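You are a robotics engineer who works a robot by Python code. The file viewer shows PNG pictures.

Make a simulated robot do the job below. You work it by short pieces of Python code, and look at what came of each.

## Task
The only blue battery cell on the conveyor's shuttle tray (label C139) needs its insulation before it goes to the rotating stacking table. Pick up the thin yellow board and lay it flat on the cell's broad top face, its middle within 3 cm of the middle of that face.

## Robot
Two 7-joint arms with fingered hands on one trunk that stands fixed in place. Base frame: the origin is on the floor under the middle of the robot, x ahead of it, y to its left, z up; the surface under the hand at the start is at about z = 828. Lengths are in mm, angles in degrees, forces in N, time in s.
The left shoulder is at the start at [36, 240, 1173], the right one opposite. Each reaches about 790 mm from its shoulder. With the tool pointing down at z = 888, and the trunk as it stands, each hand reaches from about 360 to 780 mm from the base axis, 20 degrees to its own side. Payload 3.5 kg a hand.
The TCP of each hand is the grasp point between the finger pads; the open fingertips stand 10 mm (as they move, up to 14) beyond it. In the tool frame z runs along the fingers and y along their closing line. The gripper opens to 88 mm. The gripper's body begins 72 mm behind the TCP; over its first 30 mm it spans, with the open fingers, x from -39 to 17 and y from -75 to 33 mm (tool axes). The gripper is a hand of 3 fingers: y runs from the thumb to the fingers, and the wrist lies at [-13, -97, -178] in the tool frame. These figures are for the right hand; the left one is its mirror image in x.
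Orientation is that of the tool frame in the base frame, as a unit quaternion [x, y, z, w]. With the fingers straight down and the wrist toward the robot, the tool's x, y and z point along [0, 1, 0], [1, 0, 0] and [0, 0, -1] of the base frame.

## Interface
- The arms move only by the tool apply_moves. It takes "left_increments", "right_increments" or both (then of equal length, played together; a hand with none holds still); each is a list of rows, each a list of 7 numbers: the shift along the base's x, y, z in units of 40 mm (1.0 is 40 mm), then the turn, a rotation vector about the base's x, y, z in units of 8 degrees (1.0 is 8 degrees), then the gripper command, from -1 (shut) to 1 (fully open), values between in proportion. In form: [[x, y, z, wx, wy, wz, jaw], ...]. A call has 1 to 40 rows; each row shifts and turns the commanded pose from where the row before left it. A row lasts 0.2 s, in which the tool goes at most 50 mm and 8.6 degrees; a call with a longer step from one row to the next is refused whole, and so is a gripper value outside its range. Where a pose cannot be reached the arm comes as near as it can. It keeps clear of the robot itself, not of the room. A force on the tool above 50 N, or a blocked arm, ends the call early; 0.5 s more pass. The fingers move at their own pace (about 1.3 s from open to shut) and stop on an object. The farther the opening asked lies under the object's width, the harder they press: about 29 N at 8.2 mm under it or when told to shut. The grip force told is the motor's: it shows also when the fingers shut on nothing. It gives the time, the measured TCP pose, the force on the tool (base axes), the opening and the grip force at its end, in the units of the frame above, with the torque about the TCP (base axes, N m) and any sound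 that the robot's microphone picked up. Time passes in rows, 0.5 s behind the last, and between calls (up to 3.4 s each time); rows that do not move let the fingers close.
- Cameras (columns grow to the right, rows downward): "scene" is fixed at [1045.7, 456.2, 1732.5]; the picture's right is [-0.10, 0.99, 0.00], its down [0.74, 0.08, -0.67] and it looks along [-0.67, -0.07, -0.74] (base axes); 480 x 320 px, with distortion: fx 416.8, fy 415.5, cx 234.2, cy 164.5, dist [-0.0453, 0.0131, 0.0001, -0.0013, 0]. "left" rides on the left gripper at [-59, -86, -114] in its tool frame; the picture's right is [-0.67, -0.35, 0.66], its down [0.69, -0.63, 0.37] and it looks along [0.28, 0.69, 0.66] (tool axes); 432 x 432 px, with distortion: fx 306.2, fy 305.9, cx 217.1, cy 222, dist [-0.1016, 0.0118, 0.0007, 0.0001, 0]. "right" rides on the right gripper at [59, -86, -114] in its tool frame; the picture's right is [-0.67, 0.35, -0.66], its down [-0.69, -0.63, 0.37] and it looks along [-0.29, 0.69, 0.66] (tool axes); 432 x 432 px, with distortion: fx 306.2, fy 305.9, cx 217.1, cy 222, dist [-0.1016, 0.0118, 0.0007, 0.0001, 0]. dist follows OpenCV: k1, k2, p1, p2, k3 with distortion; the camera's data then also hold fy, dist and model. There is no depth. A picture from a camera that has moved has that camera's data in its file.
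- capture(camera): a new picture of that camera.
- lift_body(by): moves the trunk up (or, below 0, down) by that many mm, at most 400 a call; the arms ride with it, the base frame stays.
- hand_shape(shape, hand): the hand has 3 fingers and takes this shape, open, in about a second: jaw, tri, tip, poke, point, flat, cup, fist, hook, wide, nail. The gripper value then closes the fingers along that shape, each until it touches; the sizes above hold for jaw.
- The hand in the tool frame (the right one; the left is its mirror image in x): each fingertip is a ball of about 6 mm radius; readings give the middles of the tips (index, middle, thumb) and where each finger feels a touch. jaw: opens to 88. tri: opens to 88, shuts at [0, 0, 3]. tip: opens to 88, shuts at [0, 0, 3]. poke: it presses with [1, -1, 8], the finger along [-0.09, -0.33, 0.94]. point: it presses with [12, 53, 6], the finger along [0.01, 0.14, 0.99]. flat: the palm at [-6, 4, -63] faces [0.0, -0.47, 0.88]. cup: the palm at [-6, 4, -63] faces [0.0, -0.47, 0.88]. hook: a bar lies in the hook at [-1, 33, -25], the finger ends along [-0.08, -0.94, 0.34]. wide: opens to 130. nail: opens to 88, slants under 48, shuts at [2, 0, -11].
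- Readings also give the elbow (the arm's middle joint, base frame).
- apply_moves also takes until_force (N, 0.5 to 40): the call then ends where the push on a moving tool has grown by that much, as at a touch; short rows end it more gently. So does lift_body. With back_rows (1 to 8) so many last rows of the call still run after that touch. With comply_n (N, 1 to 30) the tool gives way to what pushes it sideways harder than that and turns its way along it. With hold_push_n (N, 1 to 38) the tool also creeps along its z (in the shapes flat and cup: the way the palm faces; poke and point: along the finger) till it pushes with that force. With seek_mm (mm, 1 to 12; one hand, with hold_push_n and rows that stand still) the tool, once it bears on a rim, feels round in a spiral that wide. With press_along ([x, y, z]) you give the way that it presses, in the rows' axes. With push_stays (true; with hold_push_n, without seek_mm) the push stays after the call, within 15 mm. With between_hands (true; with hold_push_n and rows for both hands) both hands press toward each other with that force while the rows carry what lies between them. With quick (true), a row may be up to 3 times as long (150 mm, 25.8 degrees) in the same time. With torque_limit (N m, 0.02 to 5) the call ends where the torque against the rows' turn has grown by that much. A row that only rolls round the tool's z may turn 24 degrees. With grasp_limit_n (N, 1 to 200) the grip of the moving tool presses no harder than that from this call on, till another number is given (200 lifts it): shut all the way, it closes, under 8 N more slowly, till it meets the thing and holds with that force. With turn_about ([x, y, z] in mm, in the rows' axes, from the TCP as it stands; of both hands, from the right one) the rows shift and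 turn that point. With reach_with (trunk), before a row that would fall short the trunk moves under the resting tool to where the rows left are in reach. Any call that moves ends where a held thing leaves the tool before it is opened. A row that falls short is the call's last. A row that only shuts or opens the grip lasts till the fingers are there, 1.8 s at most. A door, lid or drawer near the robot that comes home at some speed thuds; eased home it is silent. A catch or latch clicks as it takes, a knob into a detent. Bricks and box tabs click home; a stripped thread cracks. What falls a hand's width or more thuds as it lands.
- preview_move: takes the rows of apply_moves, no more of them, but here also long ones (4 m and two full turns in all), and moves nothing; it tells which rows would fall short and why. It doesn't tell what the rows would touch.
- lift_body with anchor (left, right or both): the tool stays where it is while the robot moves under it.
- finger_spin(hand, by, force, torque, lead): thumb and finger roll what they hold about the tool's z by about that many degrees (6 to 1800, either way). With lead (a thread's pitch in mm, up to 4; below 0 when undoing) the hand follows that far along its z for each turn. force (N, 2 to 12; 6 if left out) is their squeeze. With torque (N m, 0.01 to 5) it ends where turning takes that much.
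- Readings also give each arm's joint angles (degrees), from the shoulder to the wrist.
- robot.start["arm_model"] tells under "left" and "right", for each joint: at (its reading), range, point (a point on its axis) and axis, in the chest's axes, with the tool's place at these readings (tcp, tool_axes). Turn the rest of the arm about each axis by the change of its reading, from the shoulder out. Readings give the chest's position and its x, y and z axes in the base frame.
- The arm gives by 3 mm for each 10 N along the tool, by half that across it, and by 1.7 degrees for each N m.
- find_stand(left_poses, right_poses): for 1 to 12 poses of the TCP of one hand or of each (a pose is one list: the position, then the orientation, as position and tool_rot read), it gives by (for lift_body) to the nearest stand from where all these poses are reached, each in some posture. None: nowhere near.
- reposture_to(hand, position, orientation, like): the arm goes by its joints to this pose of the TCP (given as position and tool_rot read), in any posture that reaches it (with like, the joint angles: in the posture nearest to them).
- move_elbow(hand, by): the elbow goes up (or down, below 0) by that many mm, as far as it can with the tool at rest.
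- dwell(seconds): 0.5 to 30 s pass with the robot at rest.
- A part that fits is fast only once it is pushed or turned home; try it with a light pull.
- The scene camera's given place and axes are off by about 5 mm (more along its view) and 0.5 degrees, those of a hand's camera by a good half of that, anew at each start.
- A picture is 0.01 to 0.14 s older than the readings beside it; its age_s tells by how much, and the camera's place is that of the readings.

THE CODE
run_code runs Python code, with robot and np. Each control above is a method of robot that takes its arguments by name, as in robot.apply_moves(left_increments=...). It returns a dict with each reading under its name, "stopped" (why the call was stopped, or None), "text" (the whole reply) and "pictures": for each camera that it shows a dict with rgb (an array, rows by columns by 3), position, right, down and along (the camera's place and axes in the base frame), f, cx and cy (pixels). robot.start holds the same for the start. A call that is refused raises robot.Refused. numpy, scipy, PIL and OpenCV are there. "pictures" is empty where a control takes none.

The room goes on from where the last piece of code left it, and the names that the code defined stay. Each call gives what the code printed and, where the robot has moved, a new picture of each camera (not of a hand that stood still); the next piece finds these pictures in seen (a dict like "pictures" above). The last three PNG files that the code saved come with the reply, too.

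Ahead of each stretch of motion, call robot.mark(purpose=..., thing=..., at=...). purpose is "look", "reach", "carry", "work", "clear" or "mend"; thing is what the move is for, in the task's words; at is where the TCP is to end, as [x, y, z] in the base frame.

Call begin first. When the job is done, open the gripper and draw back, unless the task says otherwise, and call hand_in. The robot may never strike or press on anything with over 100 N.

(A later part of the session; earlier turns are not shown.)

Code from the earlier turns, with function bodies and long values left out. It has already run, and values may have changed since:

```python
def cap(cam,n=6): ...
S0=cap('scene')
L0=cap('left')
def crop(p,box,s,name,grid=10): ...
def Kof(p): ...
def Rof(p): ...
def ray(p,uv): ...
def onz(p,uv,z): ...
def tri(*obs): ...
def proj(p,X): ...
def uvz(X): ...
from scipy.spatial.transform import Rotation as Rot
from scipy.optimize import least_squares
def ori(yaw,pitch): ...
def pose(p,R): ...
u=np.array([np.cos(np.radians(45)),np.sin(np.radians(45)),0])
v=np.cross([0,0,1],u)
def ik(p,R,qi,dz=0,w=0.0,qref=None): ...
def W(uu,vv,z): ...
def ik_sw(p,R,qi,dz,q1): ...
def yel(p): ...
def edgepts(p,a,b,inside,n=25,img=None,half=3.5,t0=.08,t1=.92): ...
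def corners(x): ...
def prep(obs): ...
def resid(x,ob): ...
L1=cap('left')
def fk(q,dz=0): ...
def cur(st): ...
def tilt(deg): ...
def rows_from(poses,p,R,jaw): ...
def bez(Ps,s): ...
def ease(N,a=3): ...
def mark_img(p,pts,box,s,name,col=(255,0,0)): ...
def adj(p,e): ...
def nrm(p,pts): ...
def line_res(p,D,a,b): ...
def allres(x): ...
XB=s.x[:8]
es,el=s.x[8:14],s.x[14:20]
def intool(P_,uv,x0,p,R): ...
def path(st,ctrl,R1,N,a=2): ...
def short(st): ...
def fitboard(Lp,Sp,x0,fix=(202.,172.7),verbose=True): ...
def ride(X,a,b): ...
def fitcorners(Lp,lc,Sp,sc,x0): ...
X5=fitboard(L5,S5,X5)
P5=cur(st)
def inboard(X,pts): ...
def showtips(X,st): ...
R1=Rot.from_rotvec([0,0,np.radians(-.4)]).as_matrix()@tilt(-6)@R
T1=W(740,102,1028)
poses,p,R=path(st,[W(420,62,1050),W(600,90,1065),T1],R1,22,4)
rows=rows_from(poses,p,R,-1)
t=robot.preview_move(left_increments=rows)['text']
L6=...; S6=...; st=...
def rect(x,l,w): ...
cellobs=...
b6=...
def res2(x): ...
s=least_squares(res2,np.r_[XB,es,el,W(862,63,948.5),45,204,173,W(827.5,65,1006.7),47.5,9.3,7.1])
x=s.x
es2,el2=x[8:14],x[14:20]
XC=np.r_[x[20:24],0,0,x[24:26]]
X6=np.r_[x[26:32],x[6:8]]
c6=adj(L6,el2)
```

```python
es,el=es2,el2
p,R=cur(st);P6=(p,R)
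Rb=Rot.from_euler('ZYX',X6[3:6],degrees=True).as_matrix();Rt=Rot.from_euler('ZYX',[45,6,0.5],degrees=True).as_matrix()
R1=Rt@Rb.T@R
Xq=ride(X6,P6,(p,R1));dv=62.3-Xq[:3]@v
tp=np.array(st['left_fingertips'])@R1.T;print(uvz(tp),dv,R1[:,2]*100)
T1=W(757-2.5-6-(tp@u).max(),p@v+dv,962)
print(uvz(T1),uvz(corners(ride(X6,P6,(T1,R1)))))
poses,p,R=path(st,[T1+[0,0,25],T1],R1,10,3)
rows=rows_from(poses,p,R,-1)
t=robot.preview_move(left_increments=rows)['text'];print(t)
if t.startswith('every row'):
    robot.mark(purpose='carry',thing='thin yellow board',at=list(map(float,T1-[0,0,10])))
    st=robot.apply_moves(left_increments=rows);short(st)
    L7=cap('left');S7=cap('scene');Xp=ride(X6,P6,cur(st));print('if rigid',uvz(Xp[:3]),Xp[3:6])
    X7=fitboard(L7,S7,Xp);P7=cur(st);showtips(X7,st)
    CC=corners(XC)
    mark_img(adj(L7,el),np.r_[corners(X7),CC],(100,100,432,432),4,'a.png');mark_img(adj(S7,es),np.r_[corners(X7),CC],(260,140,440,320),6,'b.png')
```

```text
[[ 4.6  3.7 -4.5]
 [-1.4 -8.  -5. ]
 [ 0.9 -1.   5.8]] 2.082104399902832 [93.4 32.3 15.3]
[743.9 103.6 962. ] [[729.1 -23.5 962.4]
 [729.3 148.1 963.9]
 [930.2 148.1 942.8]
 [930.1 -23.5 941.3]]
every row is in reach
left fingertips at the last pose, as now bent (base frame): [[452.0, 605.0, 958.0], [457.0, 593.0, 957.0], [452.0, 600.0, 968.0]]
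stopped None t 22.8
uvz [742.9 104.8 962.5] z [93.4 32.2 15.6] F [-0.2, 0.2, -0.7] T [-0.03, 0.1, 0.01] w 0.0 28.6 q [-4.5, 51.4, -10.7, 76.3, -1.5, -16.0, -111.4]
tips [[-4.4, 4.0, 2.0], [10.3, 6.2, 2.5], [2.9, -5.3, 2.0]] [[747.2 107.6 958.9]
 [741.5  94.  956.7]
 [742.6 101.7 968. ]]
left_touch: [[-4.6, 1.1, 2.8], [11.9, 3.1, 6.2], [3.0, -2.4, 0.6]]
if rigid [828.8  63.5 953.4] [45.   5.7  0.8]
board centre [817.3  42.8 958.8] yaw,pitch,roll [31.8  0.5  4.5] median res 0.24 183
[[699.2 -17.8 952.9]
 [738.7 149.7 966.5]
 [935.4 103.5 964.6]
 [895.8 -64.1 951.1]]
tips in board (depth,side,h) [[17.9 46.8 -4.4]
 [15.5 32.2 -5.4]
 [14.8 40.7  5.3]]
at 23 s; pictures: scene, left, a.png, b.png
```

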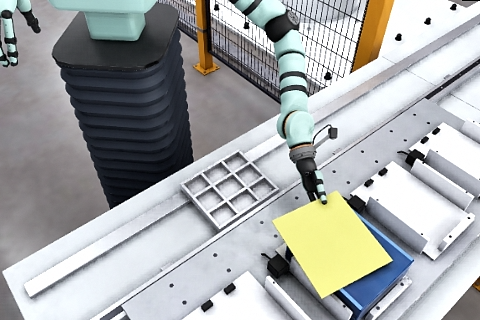

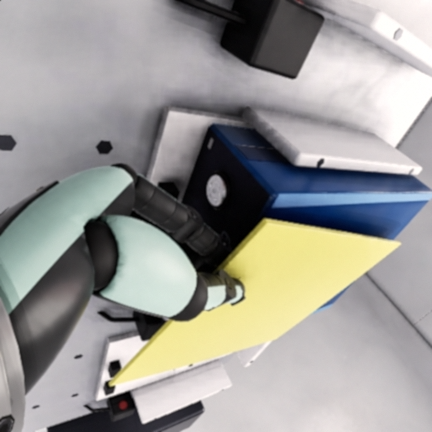

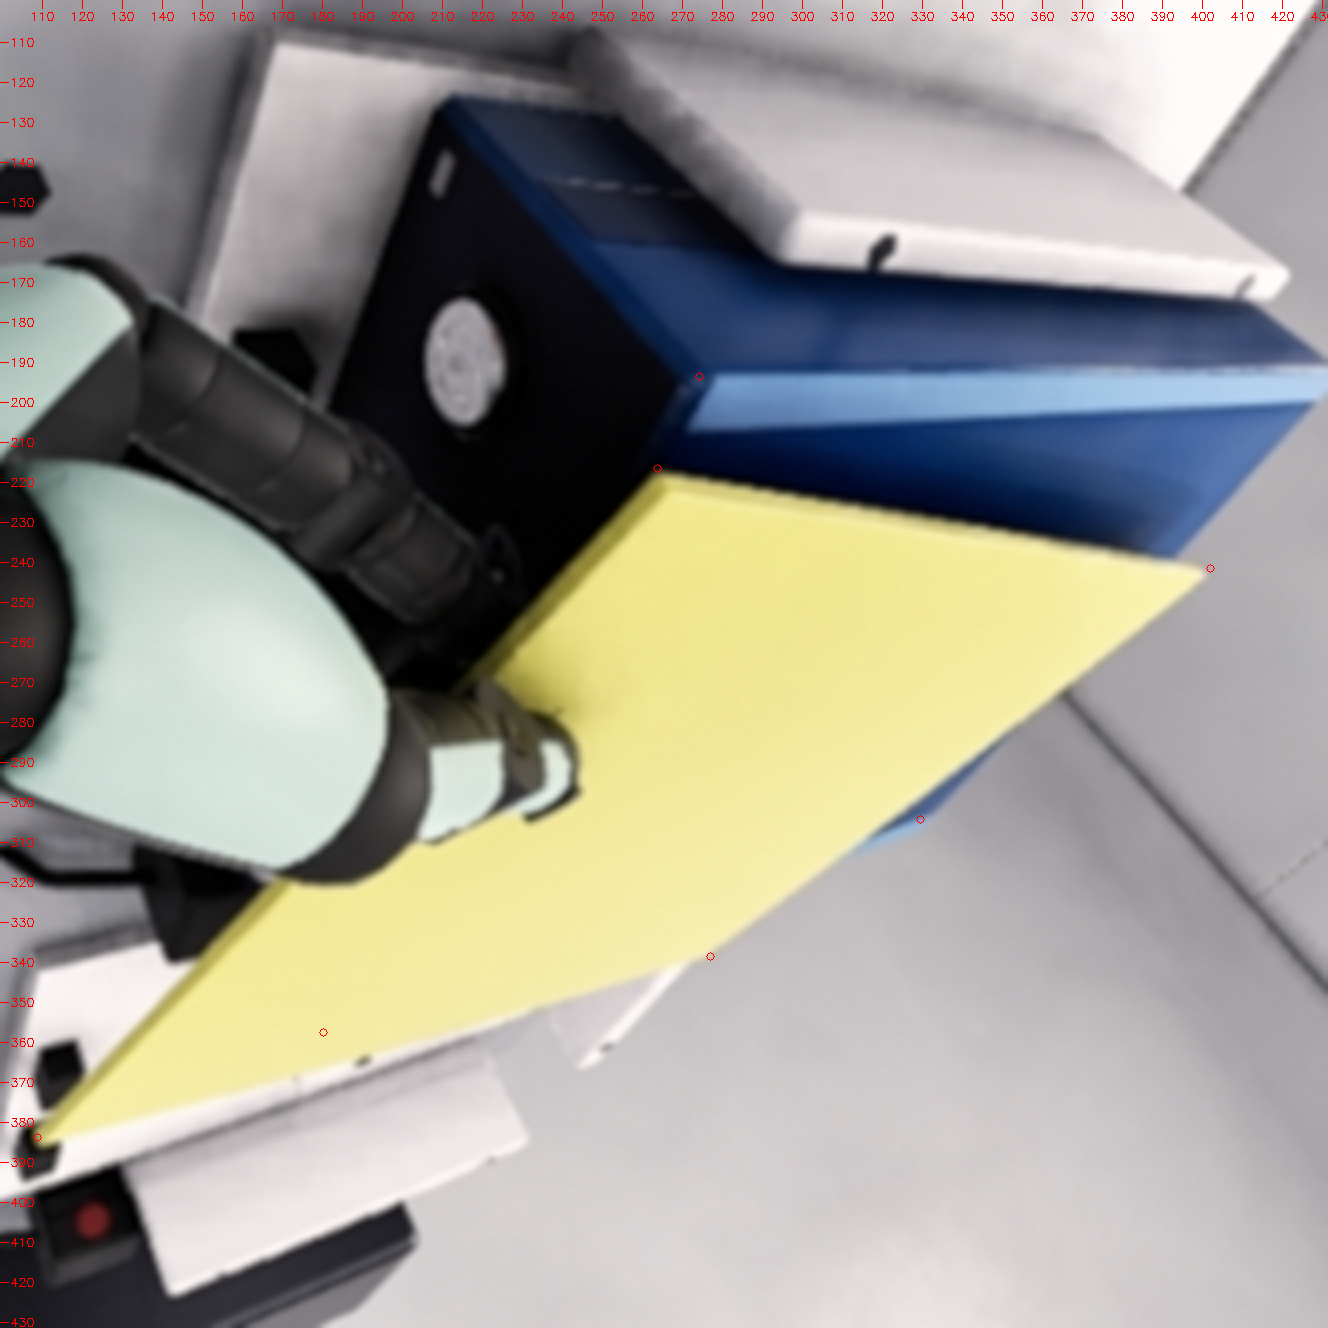

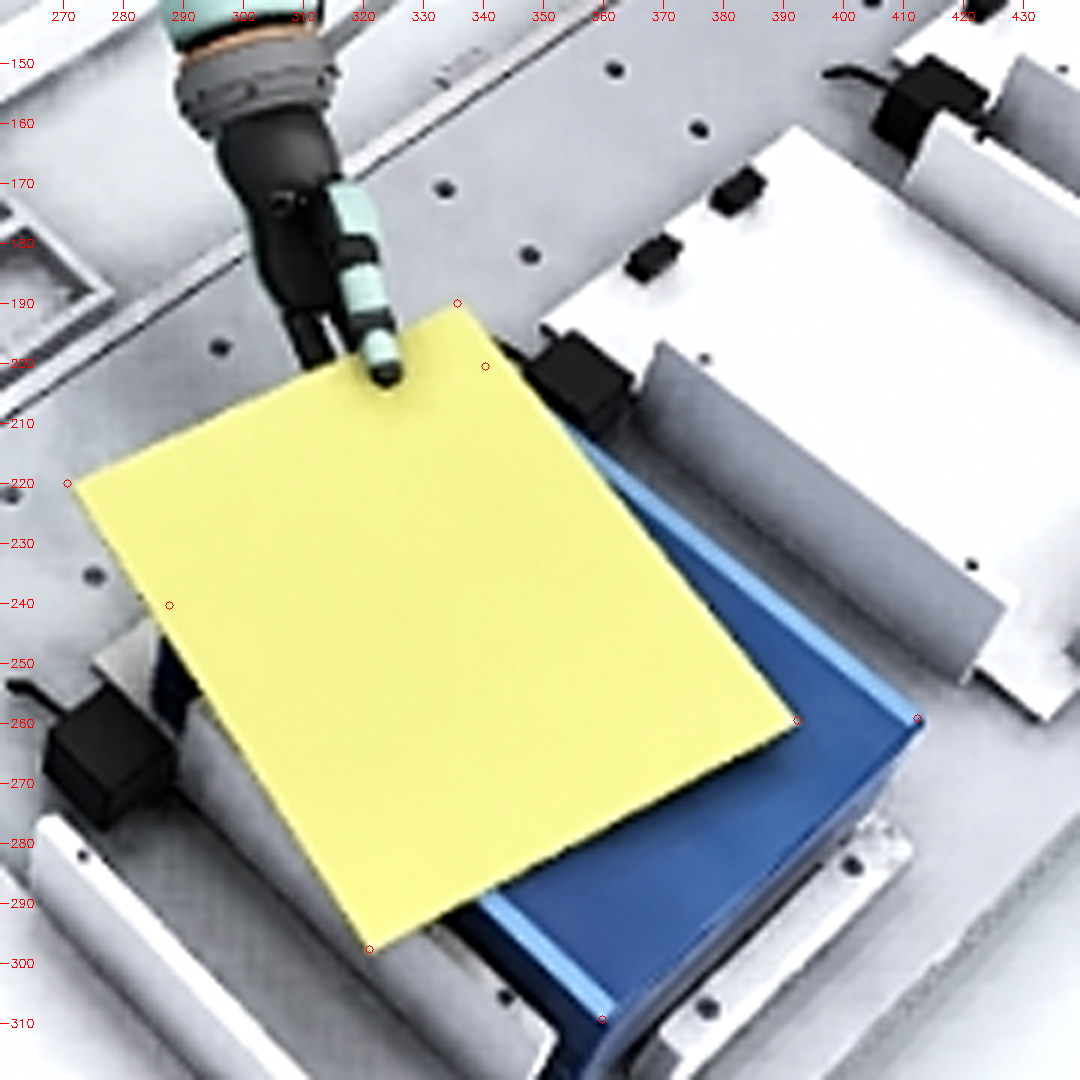

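```python
CP1=np.array(st['chest position']);CA1=np.array(st['chest axes']).T
p,R=cur(st)
R1=Rot.from_rotvec([0,0,np.radians(13.5)]).as_matrix()@R
tp=np.array(st['left_fingertips'])@R1.T
Xq=ride(X7,P7,(p,R1));dv=62.3-Xq[:3]@v
T1=W(757-2.5-6-(tp@u).max(),p@v+dv,960)
print(uvz(T1),uvz(corners(ride(X7,P7,(T1,R1)))))
poses,p,R=path(st,[T1],R1,8,3)
q=np.array(st['left_joint angles'])
for pp,RR in poses[1::2]:
    q,e=ik(pp,RR,q,0,w=0.05);print(q.round(),round(e,1))
rows=rows_from(poses,p,R,-1)
t=robot.preview_move(left_increments=rows)['text'];print(t)
def look(Xprev,Pprev,n1='a.png',n2='b.png',rigid=True):
    Lp=cap('left');Sp=cap('scene');Xp=ride(Xprev,Pprev,cur(st)) if rigid else Xprev
    X=fitboard(Lp,Sp,Xp);showtips(X,st);CC=corners(XC)
    print('offset from cell middle',uvz(X[:3]-XC[:3]))
    mark_img(adj(Lp,el),np.r_[corners(X),CC],(100,100,432,432),4,n1);mark_img(adj(Sp,es),np.r_[corners(X),CC],(260,140,440,320),6,n2)
    return X,cur(st),Lp,Sp
if t.startswith('every row'):
    robot.mark(purpose='mend',thing='thin yellow board',at=list(map(float,T1)))
    st=robot.apply_moves(left_increments=rows);short(st)
    X8,P8,L8,S8=look(X7,P7)
```

```text
[745.  105.2 960. ] [[731.1 -24.2 950.4]
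 [730.5 147.9 964. ]
 [932.5 148.8 962.1]
 [933.1 -23.3 948.6]]
[  -4.   50.  -10.   76.   -1.  -18. -111.] 0.0
[  -3.   47.   -7.   77.   -2.  -25. -109.] 0.0
[  -2.   43.   -5.   77.   -4.  -30. -107.] 0.0
[  -2.   41.   -4.   77.   -5.  -33. -107.] 0.0
every row is in reach
left fingertips at the last pose, as now bent (base frame): [[453.0, 606.0, 957.0], [461.0, 595.0, 955.0], [455.0, 599.0, 966.0]]
stopped None t 24.6
uvz [744.4 105.7 959.2] z [83.1 53.4 15.4] F [0.0, 0.1, -1.6] T [-0.03, 0.08, -0.03] w 0.0 28.9 q [-2.3, 40.6, -2.6, 78.2, -4.3, -33.2, -107.6]
tips [[-3.7, 4.1, 2.6], [7.3, 5.8, 2.6], [0.6, -5.1, 2.0]] [[748.3 108.6 955.5]
 [746.2  97.8 953.9]
 [745.4 104.9 964.5]]
left_touch: [[-4.4, 0.9, 2.4], [6.4, 2.1, 4.2], [1.1, -2.1, 2.3]]
board centre [829.5  59.2 958. ] yaw,pitch,roll [42.3  0.1  2.6] median res 0.26 183
[[724.5 -22.1 954.3]
 [732.7 150.2 962.2]
 [934.5 140.6 961.8]
 [926.3 -31.8 953.9]]
tips in board (depth,side,h) [[17.5 45.3 -4.7]
 [16.  34.4 -5.9]
 [14.8 41.9  4.4]]
offset from cell middle [-30.1  -3.    8.9]
at 25 s; pictures: scene, left, a.png, b.png
```

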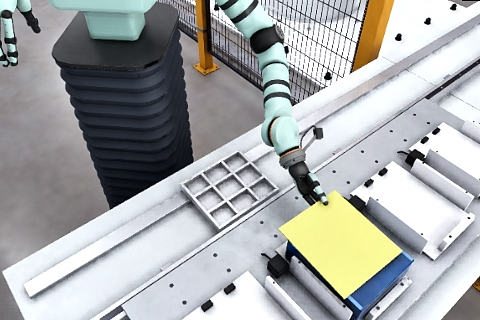

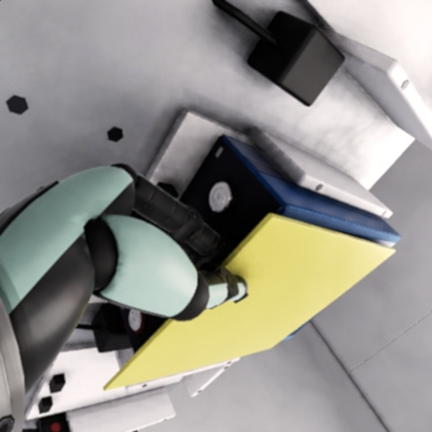

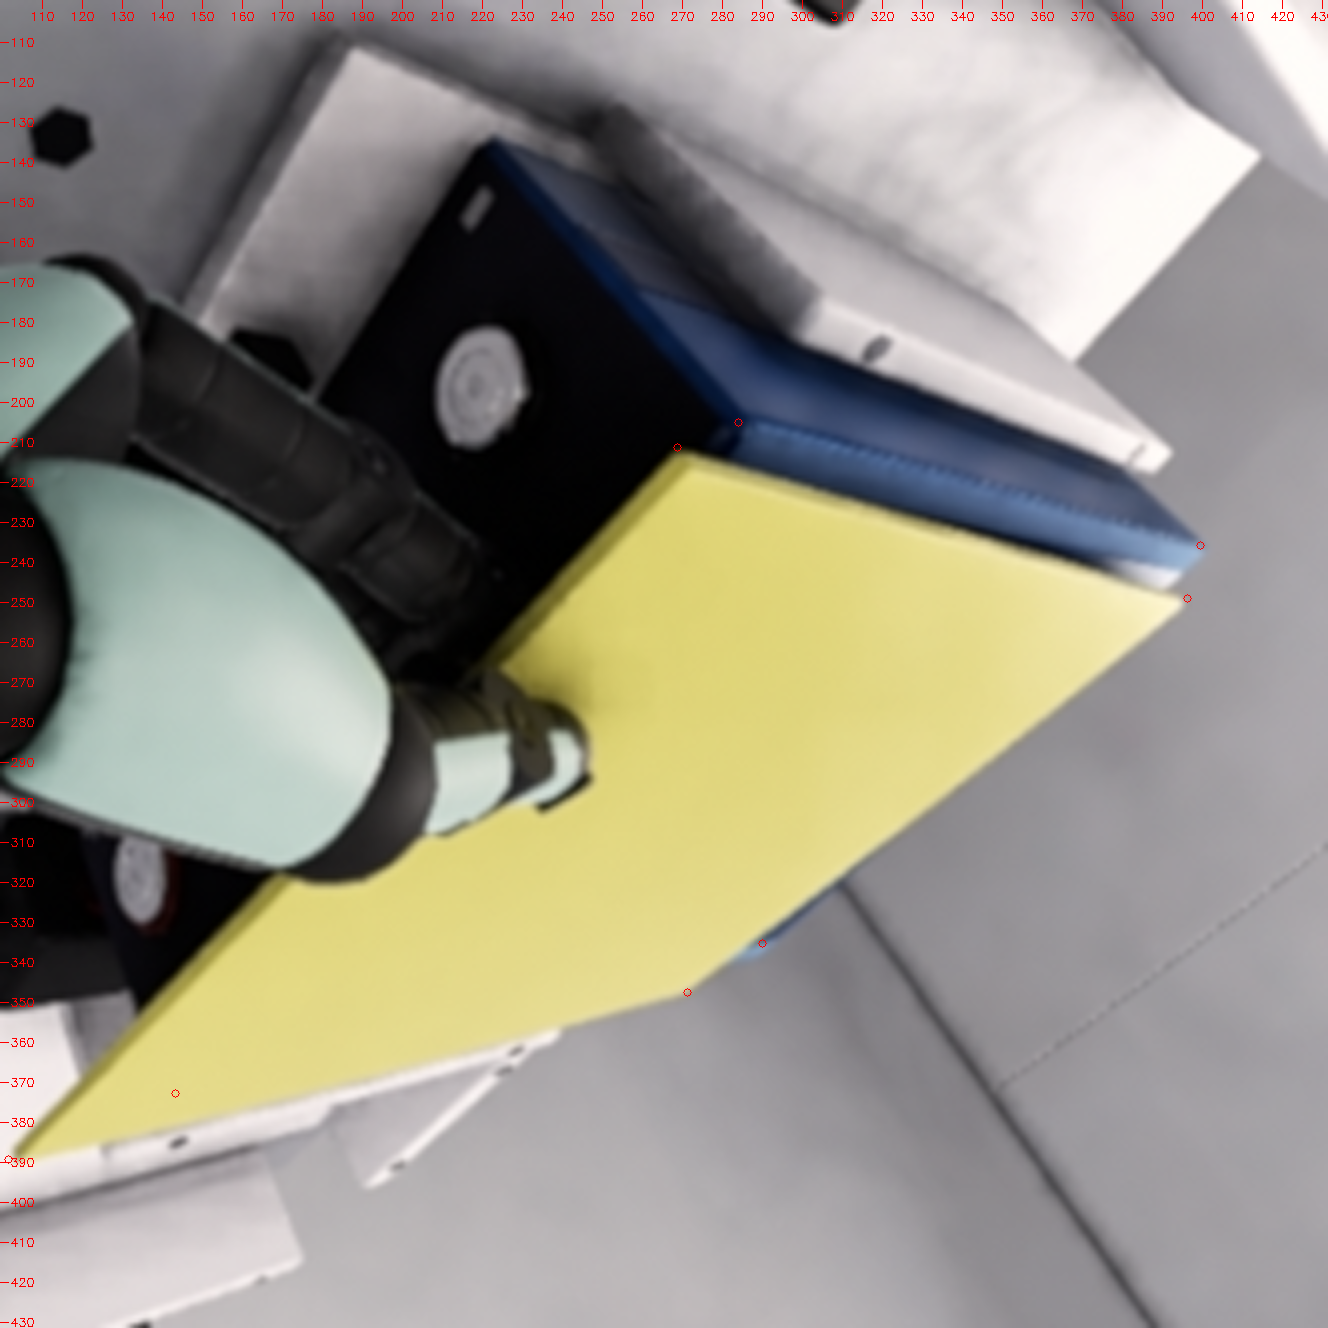

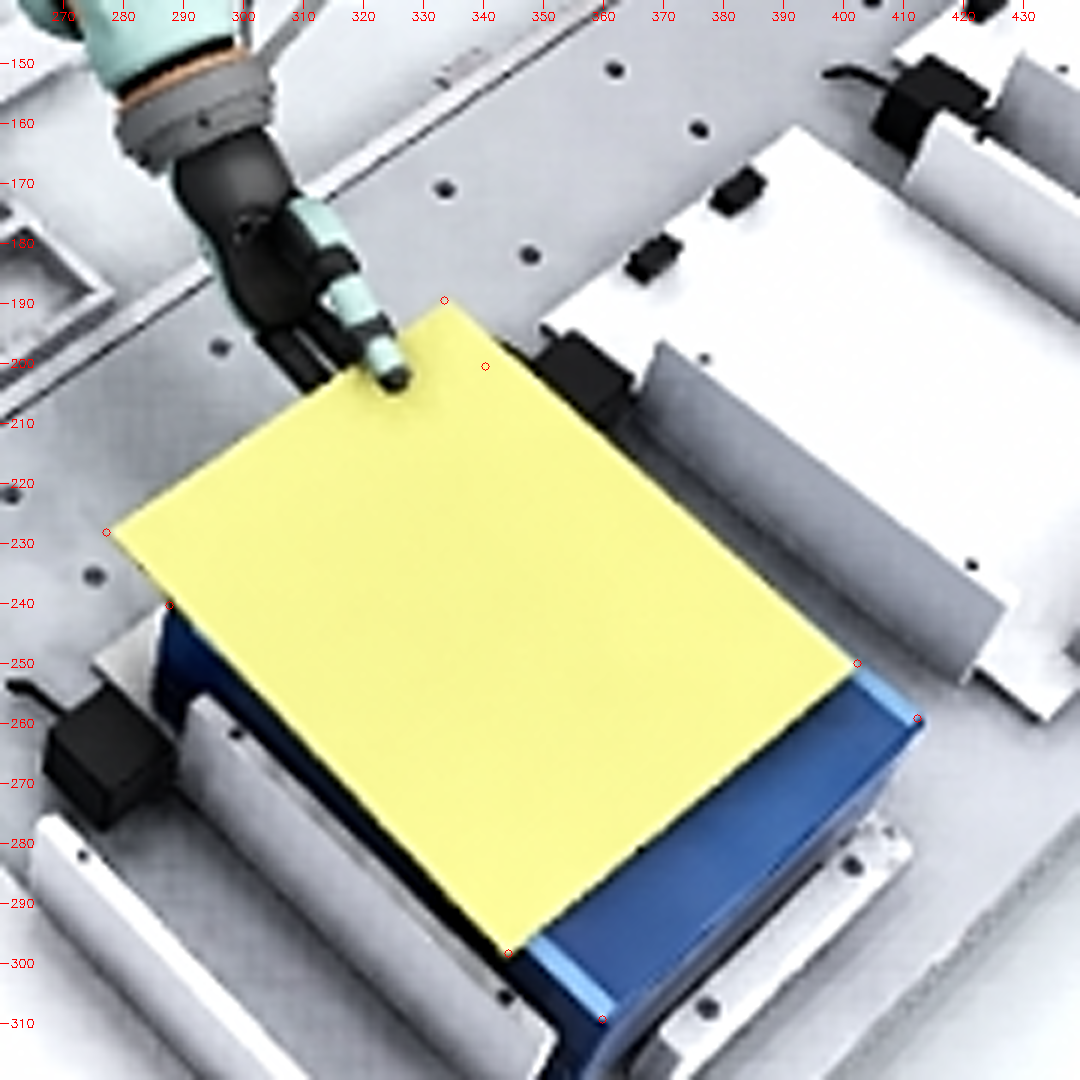

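```python
p,R=cur(st)
robot.mark(purpose='carry',thing='thin yellow board',at=list(map(float,p-[0,0,6.5])))
rows=[[0,0,-2/40,0,0,1/8,-1]]*3+[[0,0,-1/40,0,0,0,-1]]*2
st=robot.apply_moves(left_increments=rows,until_force=3);short(st)
X9,P9,L9,S9=look(X8,P8)
```

```text
stopped None t 25.8
uvz [745.1 105.5 951.2] z [80.1 57.7 16. ] F [-0.1, -0.8, -1.4] T [0.03, 0.1, -0.04] w 0.0 29.0 q [-0.8, 36.6, -0.2, 76.2, -8.1, -34.9, -107.2]
tips [[-3.7, 4.1, 2.6], [10.0, 4.8, 2.2], [0.5, -5.1, 1.8]] [[748.9 108.7 947.6]
 [746.5  95.2 946.8]
 [746.  104.8 956.5]]
left_touch: [[-3.7, 2.0, 3.3], [10.7, 2.0, 3.8], [0.1, -1.8, 1.6]]
board centre [830.1  59.6 952.1] yaw,pitch,roll [42.9 -0.4 -0.3] median res 0.21 184
[[726.  -23.  951.9]
 [732.3 149.5 950.9]
 [934.2 142.1 952.3]
 [927.9 -30.4 953.3]]
tips in board (depth,side,h) [[18.  46.1 -3.7]
 [16.1 32.6 -4.6]
 [15.3 42.1  5.2]]
offset from cell middle [-29.5  -2.7   3. ]
at 26 s; pictures: scene, left, a.png, b.png
```

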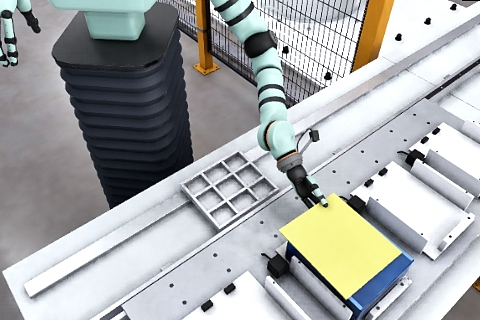

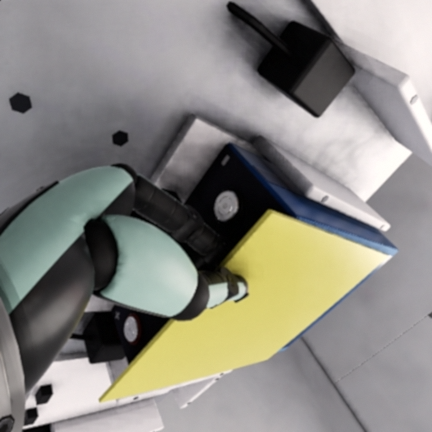

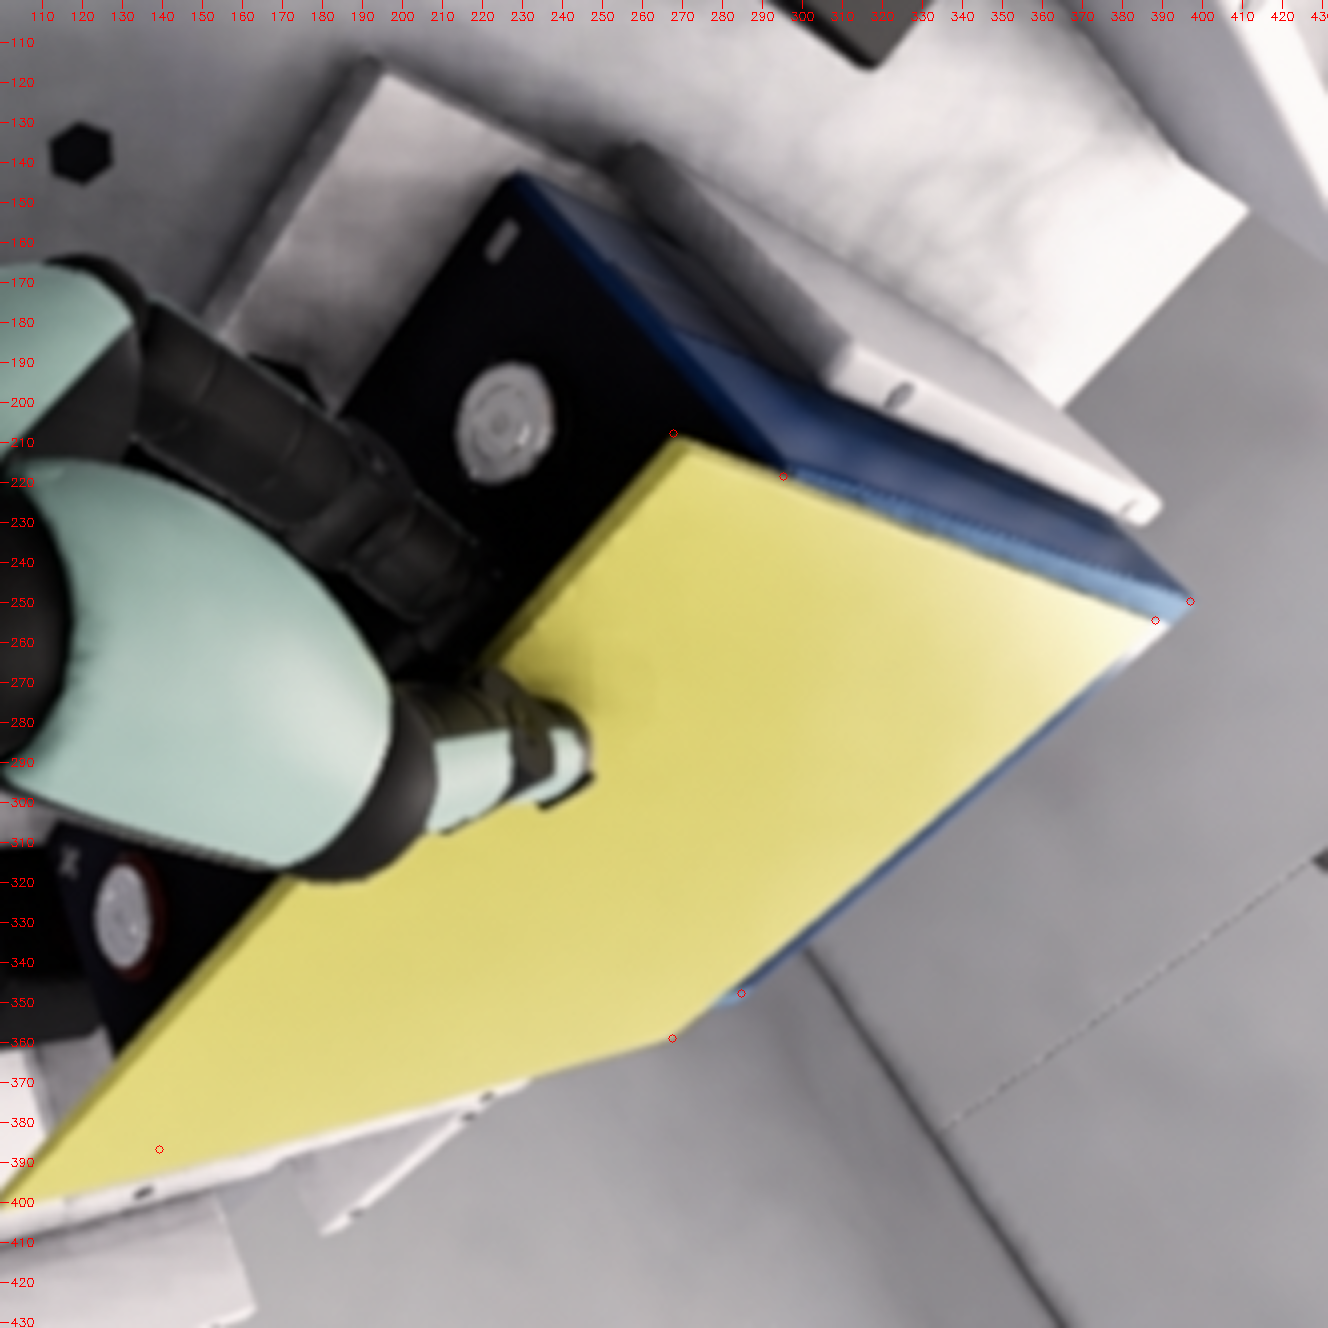

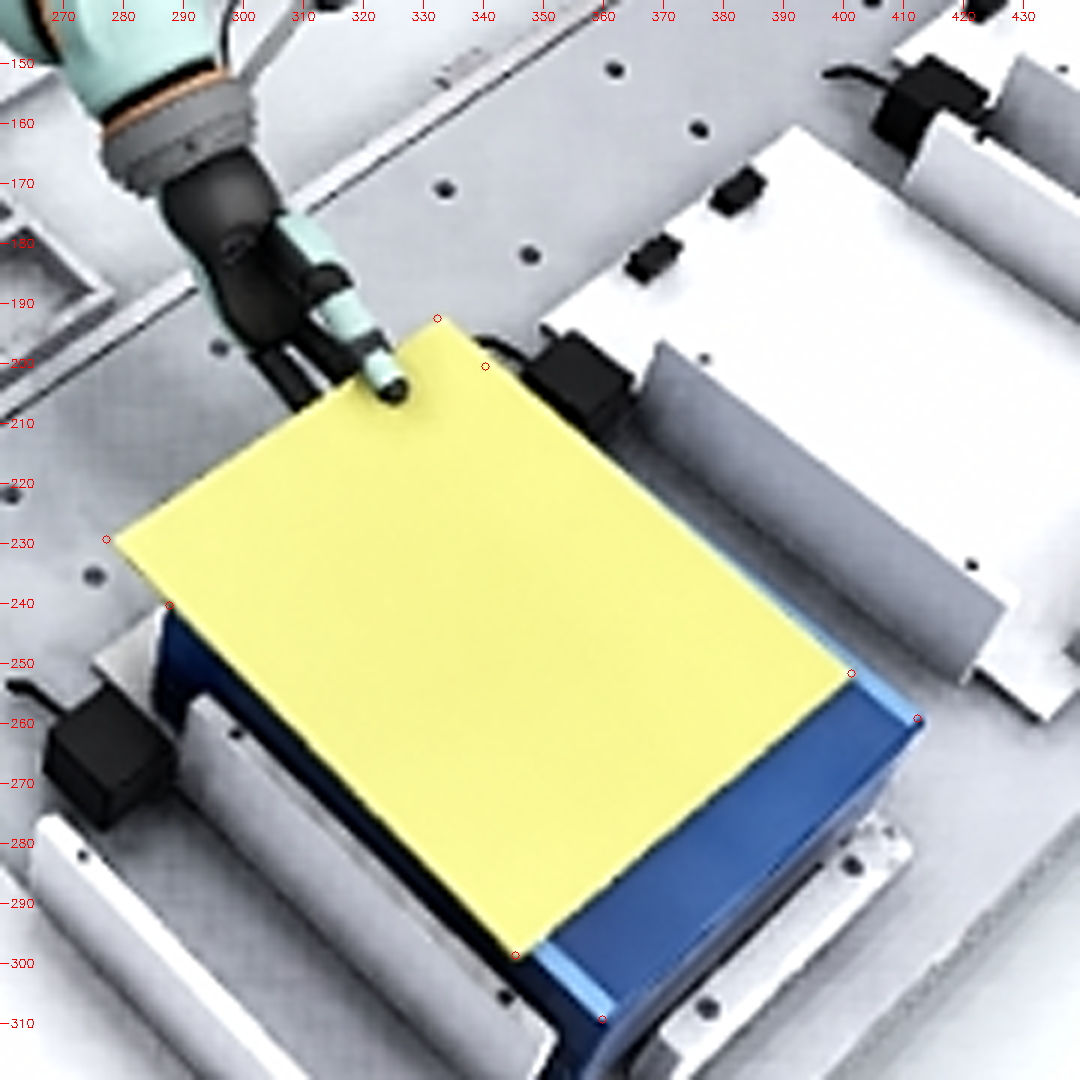

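```python
CP1=np.array(st['chest position']);CA1=np.array(st['chest axes']).T
p,R=cur(st)
R1=ori(45,-4)
tm=np.array([2.3,17.3,3.3])
T1=W(714,58,950.5)-R1@tm
print(uvz(T1))
ctrl=[p,p-u*42,p-u*40+np.array([0,0,3.]),T1]
ss=ease(9,2);rv=Rot.from_matrix(R1@R.T).as_rotvec()
poses=[(p,R)]+[(bez(ctrl,s),Rot.from_rotvec(rv*s).as_matrix()@R) for s in ss]
for pp,RR in poses: print(uvz(pp+np.array([[-4.4,17.3,3.2],[9.1,17.3,3.5],[.5,-17.5,2.4]])@RR.T).ravel())
rows=rows_from(poses,p,R,[-0.68]+[-0.48]*9)
t=robot.preview_move(left_increments=rows)['text'];print(t)
if t.startswith('every row'):
    robot.mark(purpose='clear',thing='thin yellow board',at=list(map(float,T1)))
    st=robot.apply_moves(left_increments=rows);short(st)
    X10,P10,L10,S10=look(X9,P9,rigid=False)
```

```text
[709.5  60.3 967.5]
[751.7 109.  934.7 749.9  95.6 934.6 744.6 105.  968.9]
[745.2 109.  934.7 743.4  95.7 934.6 738.3 105.  968.9]
[734.2 109.  934.8 732.7  95.6 934.8 727.8 104.8 969.1]
[724.2 108.1 935.5 723.   94.7 935.5 718.2 103.8 969.9]
[717.6 105.8 936.7 716.7  92.3 936.7 712.2 101.3 971.1]
[713.9 101.3 938.6 713.3  87.8 938.6 709.   96.7 973.1]
[712.4  94.  941.3 712.1  80.5 941.3 708.   89.3 975.8]
[712.5  83.2 944.9 712.5  69.7 944.9 708.6  78.4 979.5]
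[713.3  71.6 948.4 713.5  58.1 948.5 709.9  66.7 983.1]
[713.9  64.7 950.5 714.2  51.2 950.5 710.7  59.8 985.2]
every row is in reach
left fingertips at the last pose, as now bent (base frame): [[459.0, 549.0, 965.0], [468.0, 539.0, 964.0], [460.0, 545.0, 974.0]]
stopped None t 29.0
uvz [708.7  59.8 967.8] z [70.7 70.4  6.7] F [0.5, 0.2, 0.3] T [-0.02, -0.02, 0.01] w 22.9 0.0 q [2.2, 26.6, 2.6, 86.8, -2.7, -60.0, -105.3]
tips [[-4.1, 17.5, 3.4], [8.9, 17.3, 2.8], [0.2, -17.9, 3.1]] [[713.3  63.7 950.5]
 [712.7  50.7 950.8]
 [710.6  59.7 985.9]]
board centre [830.7  59.1 951.3] yaw,pitch,roll [43.1 -0.5 -0.4] median res 0.14 177
[[726.9 -23.9 951. ]
 [732.6 148.7 949.7]
 [934.4 142.1 951.5]
 [928.8 -30.5 952.8]]
tips in board (depth,side,h) [[-16.4   0.7   0.3]
 [-16.7 -12.3   0.5]
 [-18.7  -3.6  35.6]]
offset from cell middle [-28.9  -3.1   2.2]
at 29 s; pictures: scene, left, a.png, b.png
```

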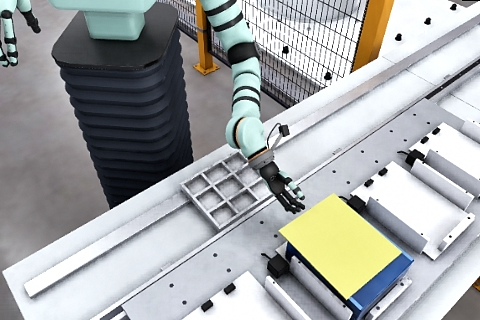

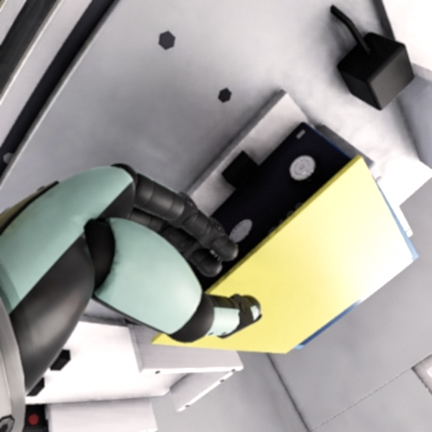

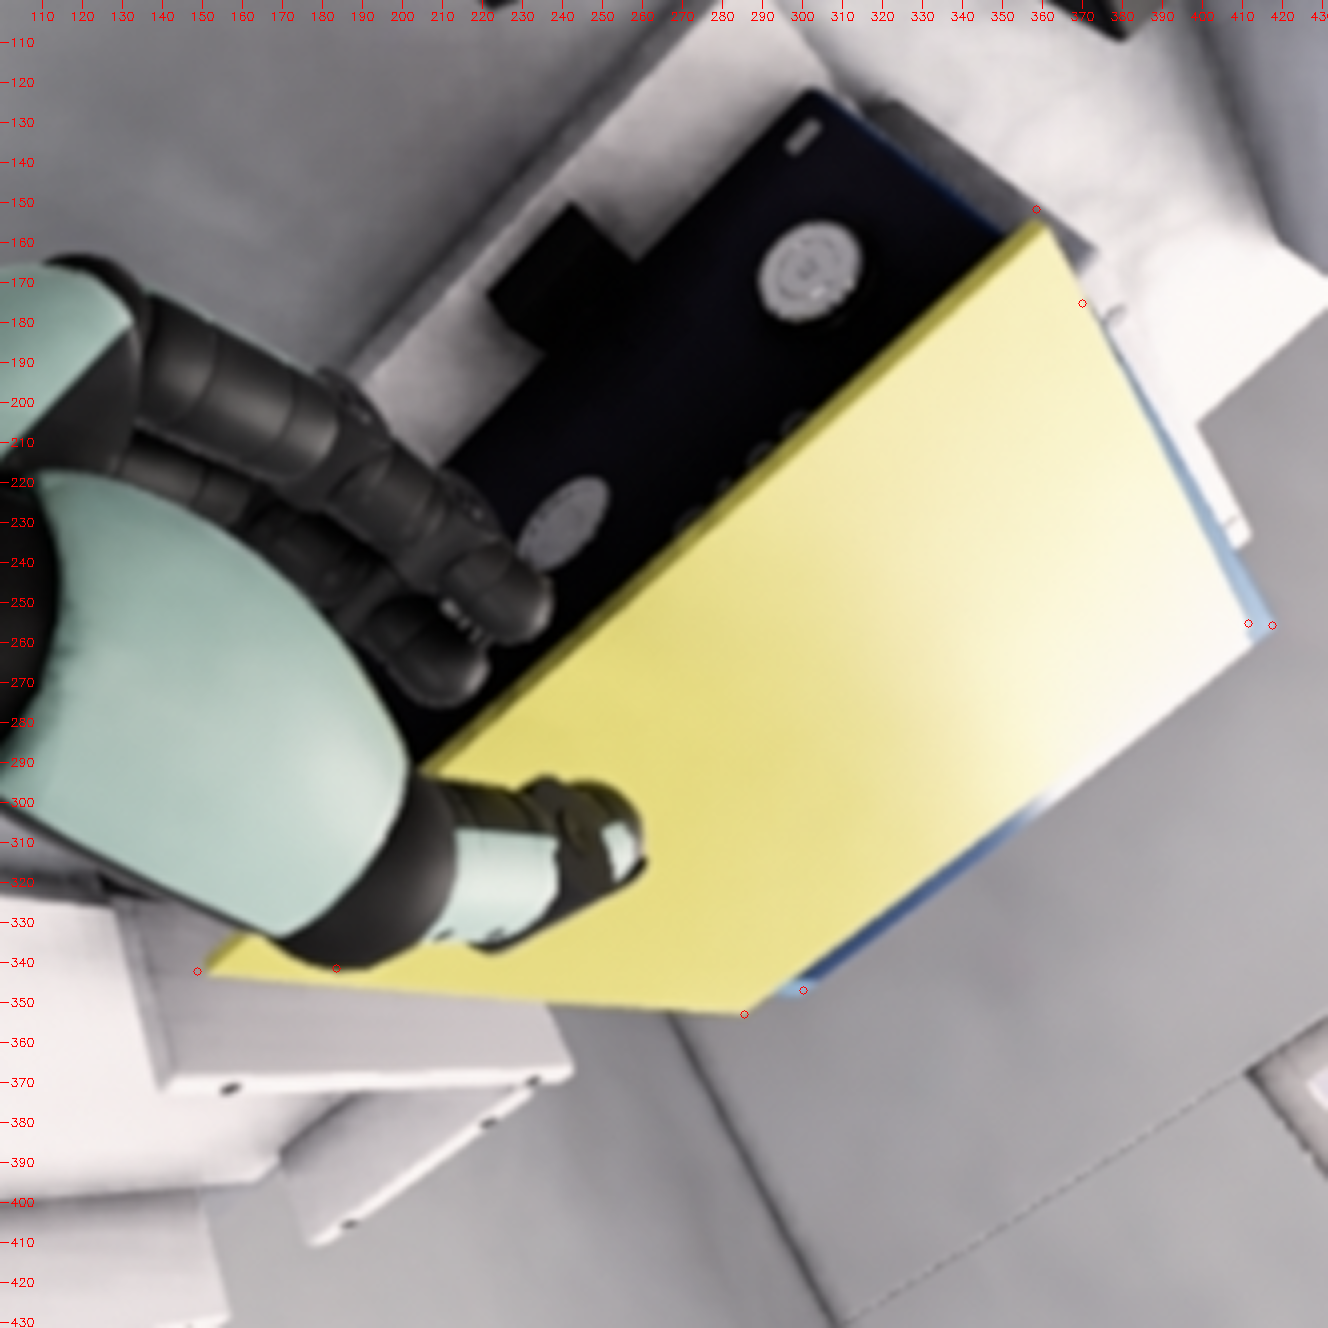

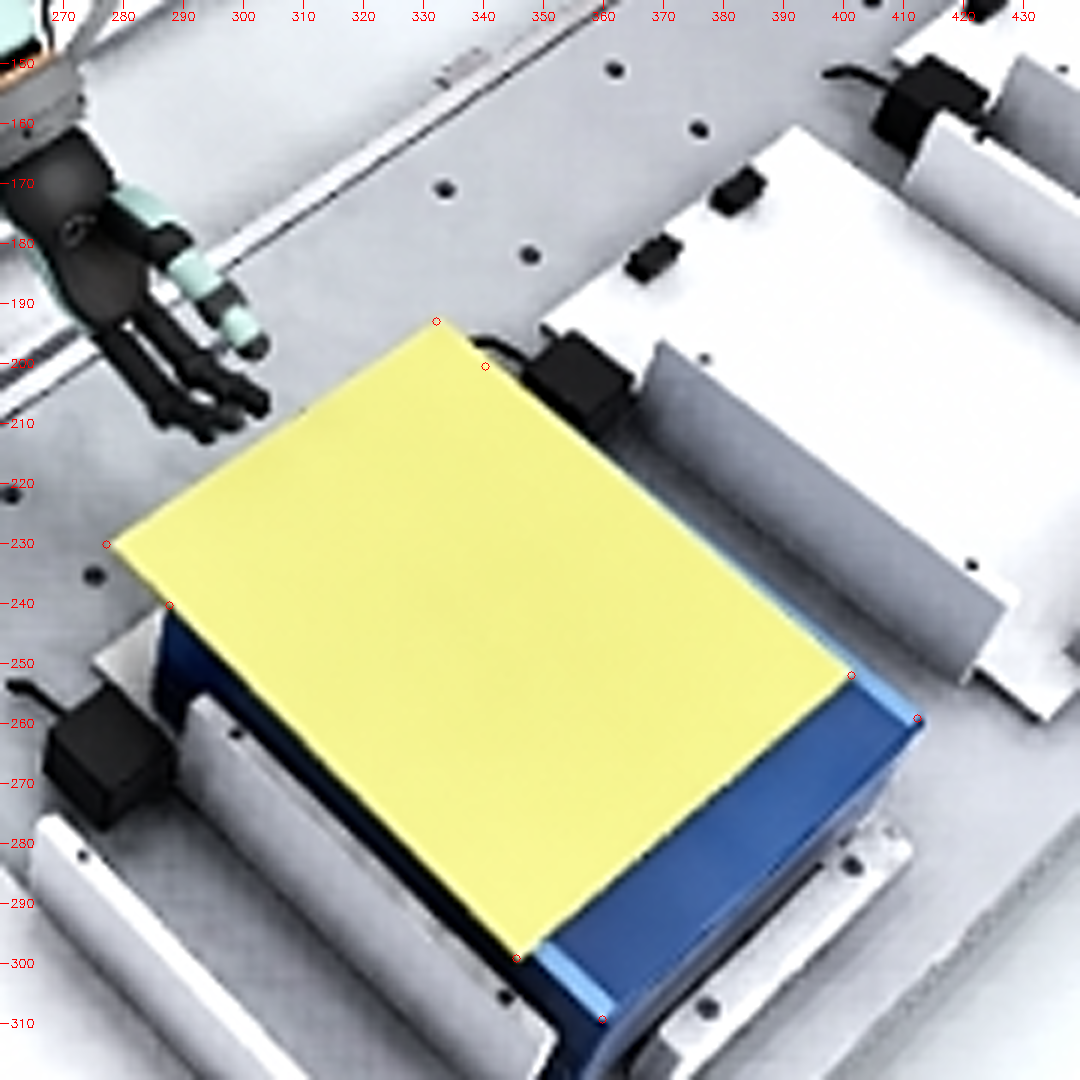

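```python
p,R=cur(st)
T1=p+u*37+np.array([0,0,-0.5])
poses,p,R=path(st,[T1],R,9,1)
rows=rows_from(poses,p,R,-0.48)
t=robot.preview_move(left_increments=rows)['text'];print(t)
if t.startswith('every row'):
    robot.mark(purpose='work',thing='thin yellow board',at=list(map(float,T1)))
    st=robot.apply_moves(left_increments=rows,until_force=6);short(st)
    Xg=X10.copy();Xg[:3]+=u*25
    X11,P11,L11,S11=look(Xg,P10,rigid=False)
```

```text
every row is in reach
left fingertips at the last pose, as now bent (base frame): [[485.0, 577.0, 950.0], [495.0, 566.0, 950.0], [486.0, 571.0, 986.0]]
stopped None t 31.3
uvz [745.6  58.7 967.2] z [70.9 70.3  6.7] F [0.4, -1.2, 0.2] T [-0.04, 0.02, 0.01] w 21.8 0.0 q [7.5, 29.7, 2.1, 77.9, -1.5, -55.5, -106.3]
tips [[-4.6, 17.3, 2.7], [8.8, 16.9, 4.0], [0.2, -17.9, 3.1]] [[749.4  63.1 950.1]
 [750.6  49.7 950.7]
 [747.5  58.6 985.3]]
left_touch: [[-7.7, 17.9, 9.9], -, -]
board centre [857.8  59.1 951.8] yaw,pitch,roll [44.2 -0.4 -0.7] median res 0.19 177
[[755.6 -25.9 952.1]
 [758.  146.8 950. ]
 [960.  144.1 951.5]
 [957.6 -28.6 953.5]]
tips in board (depth,side,h) [[ -7.4   2.6  -0.9]
 [ -6.  -10.8  -0.4]
 [ -9.1  -2.4  34.3]]
offset from cell middle [-1.8 -3.1  2.7]
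at 31 s; pictures: scene, left, a.png, b.png
```

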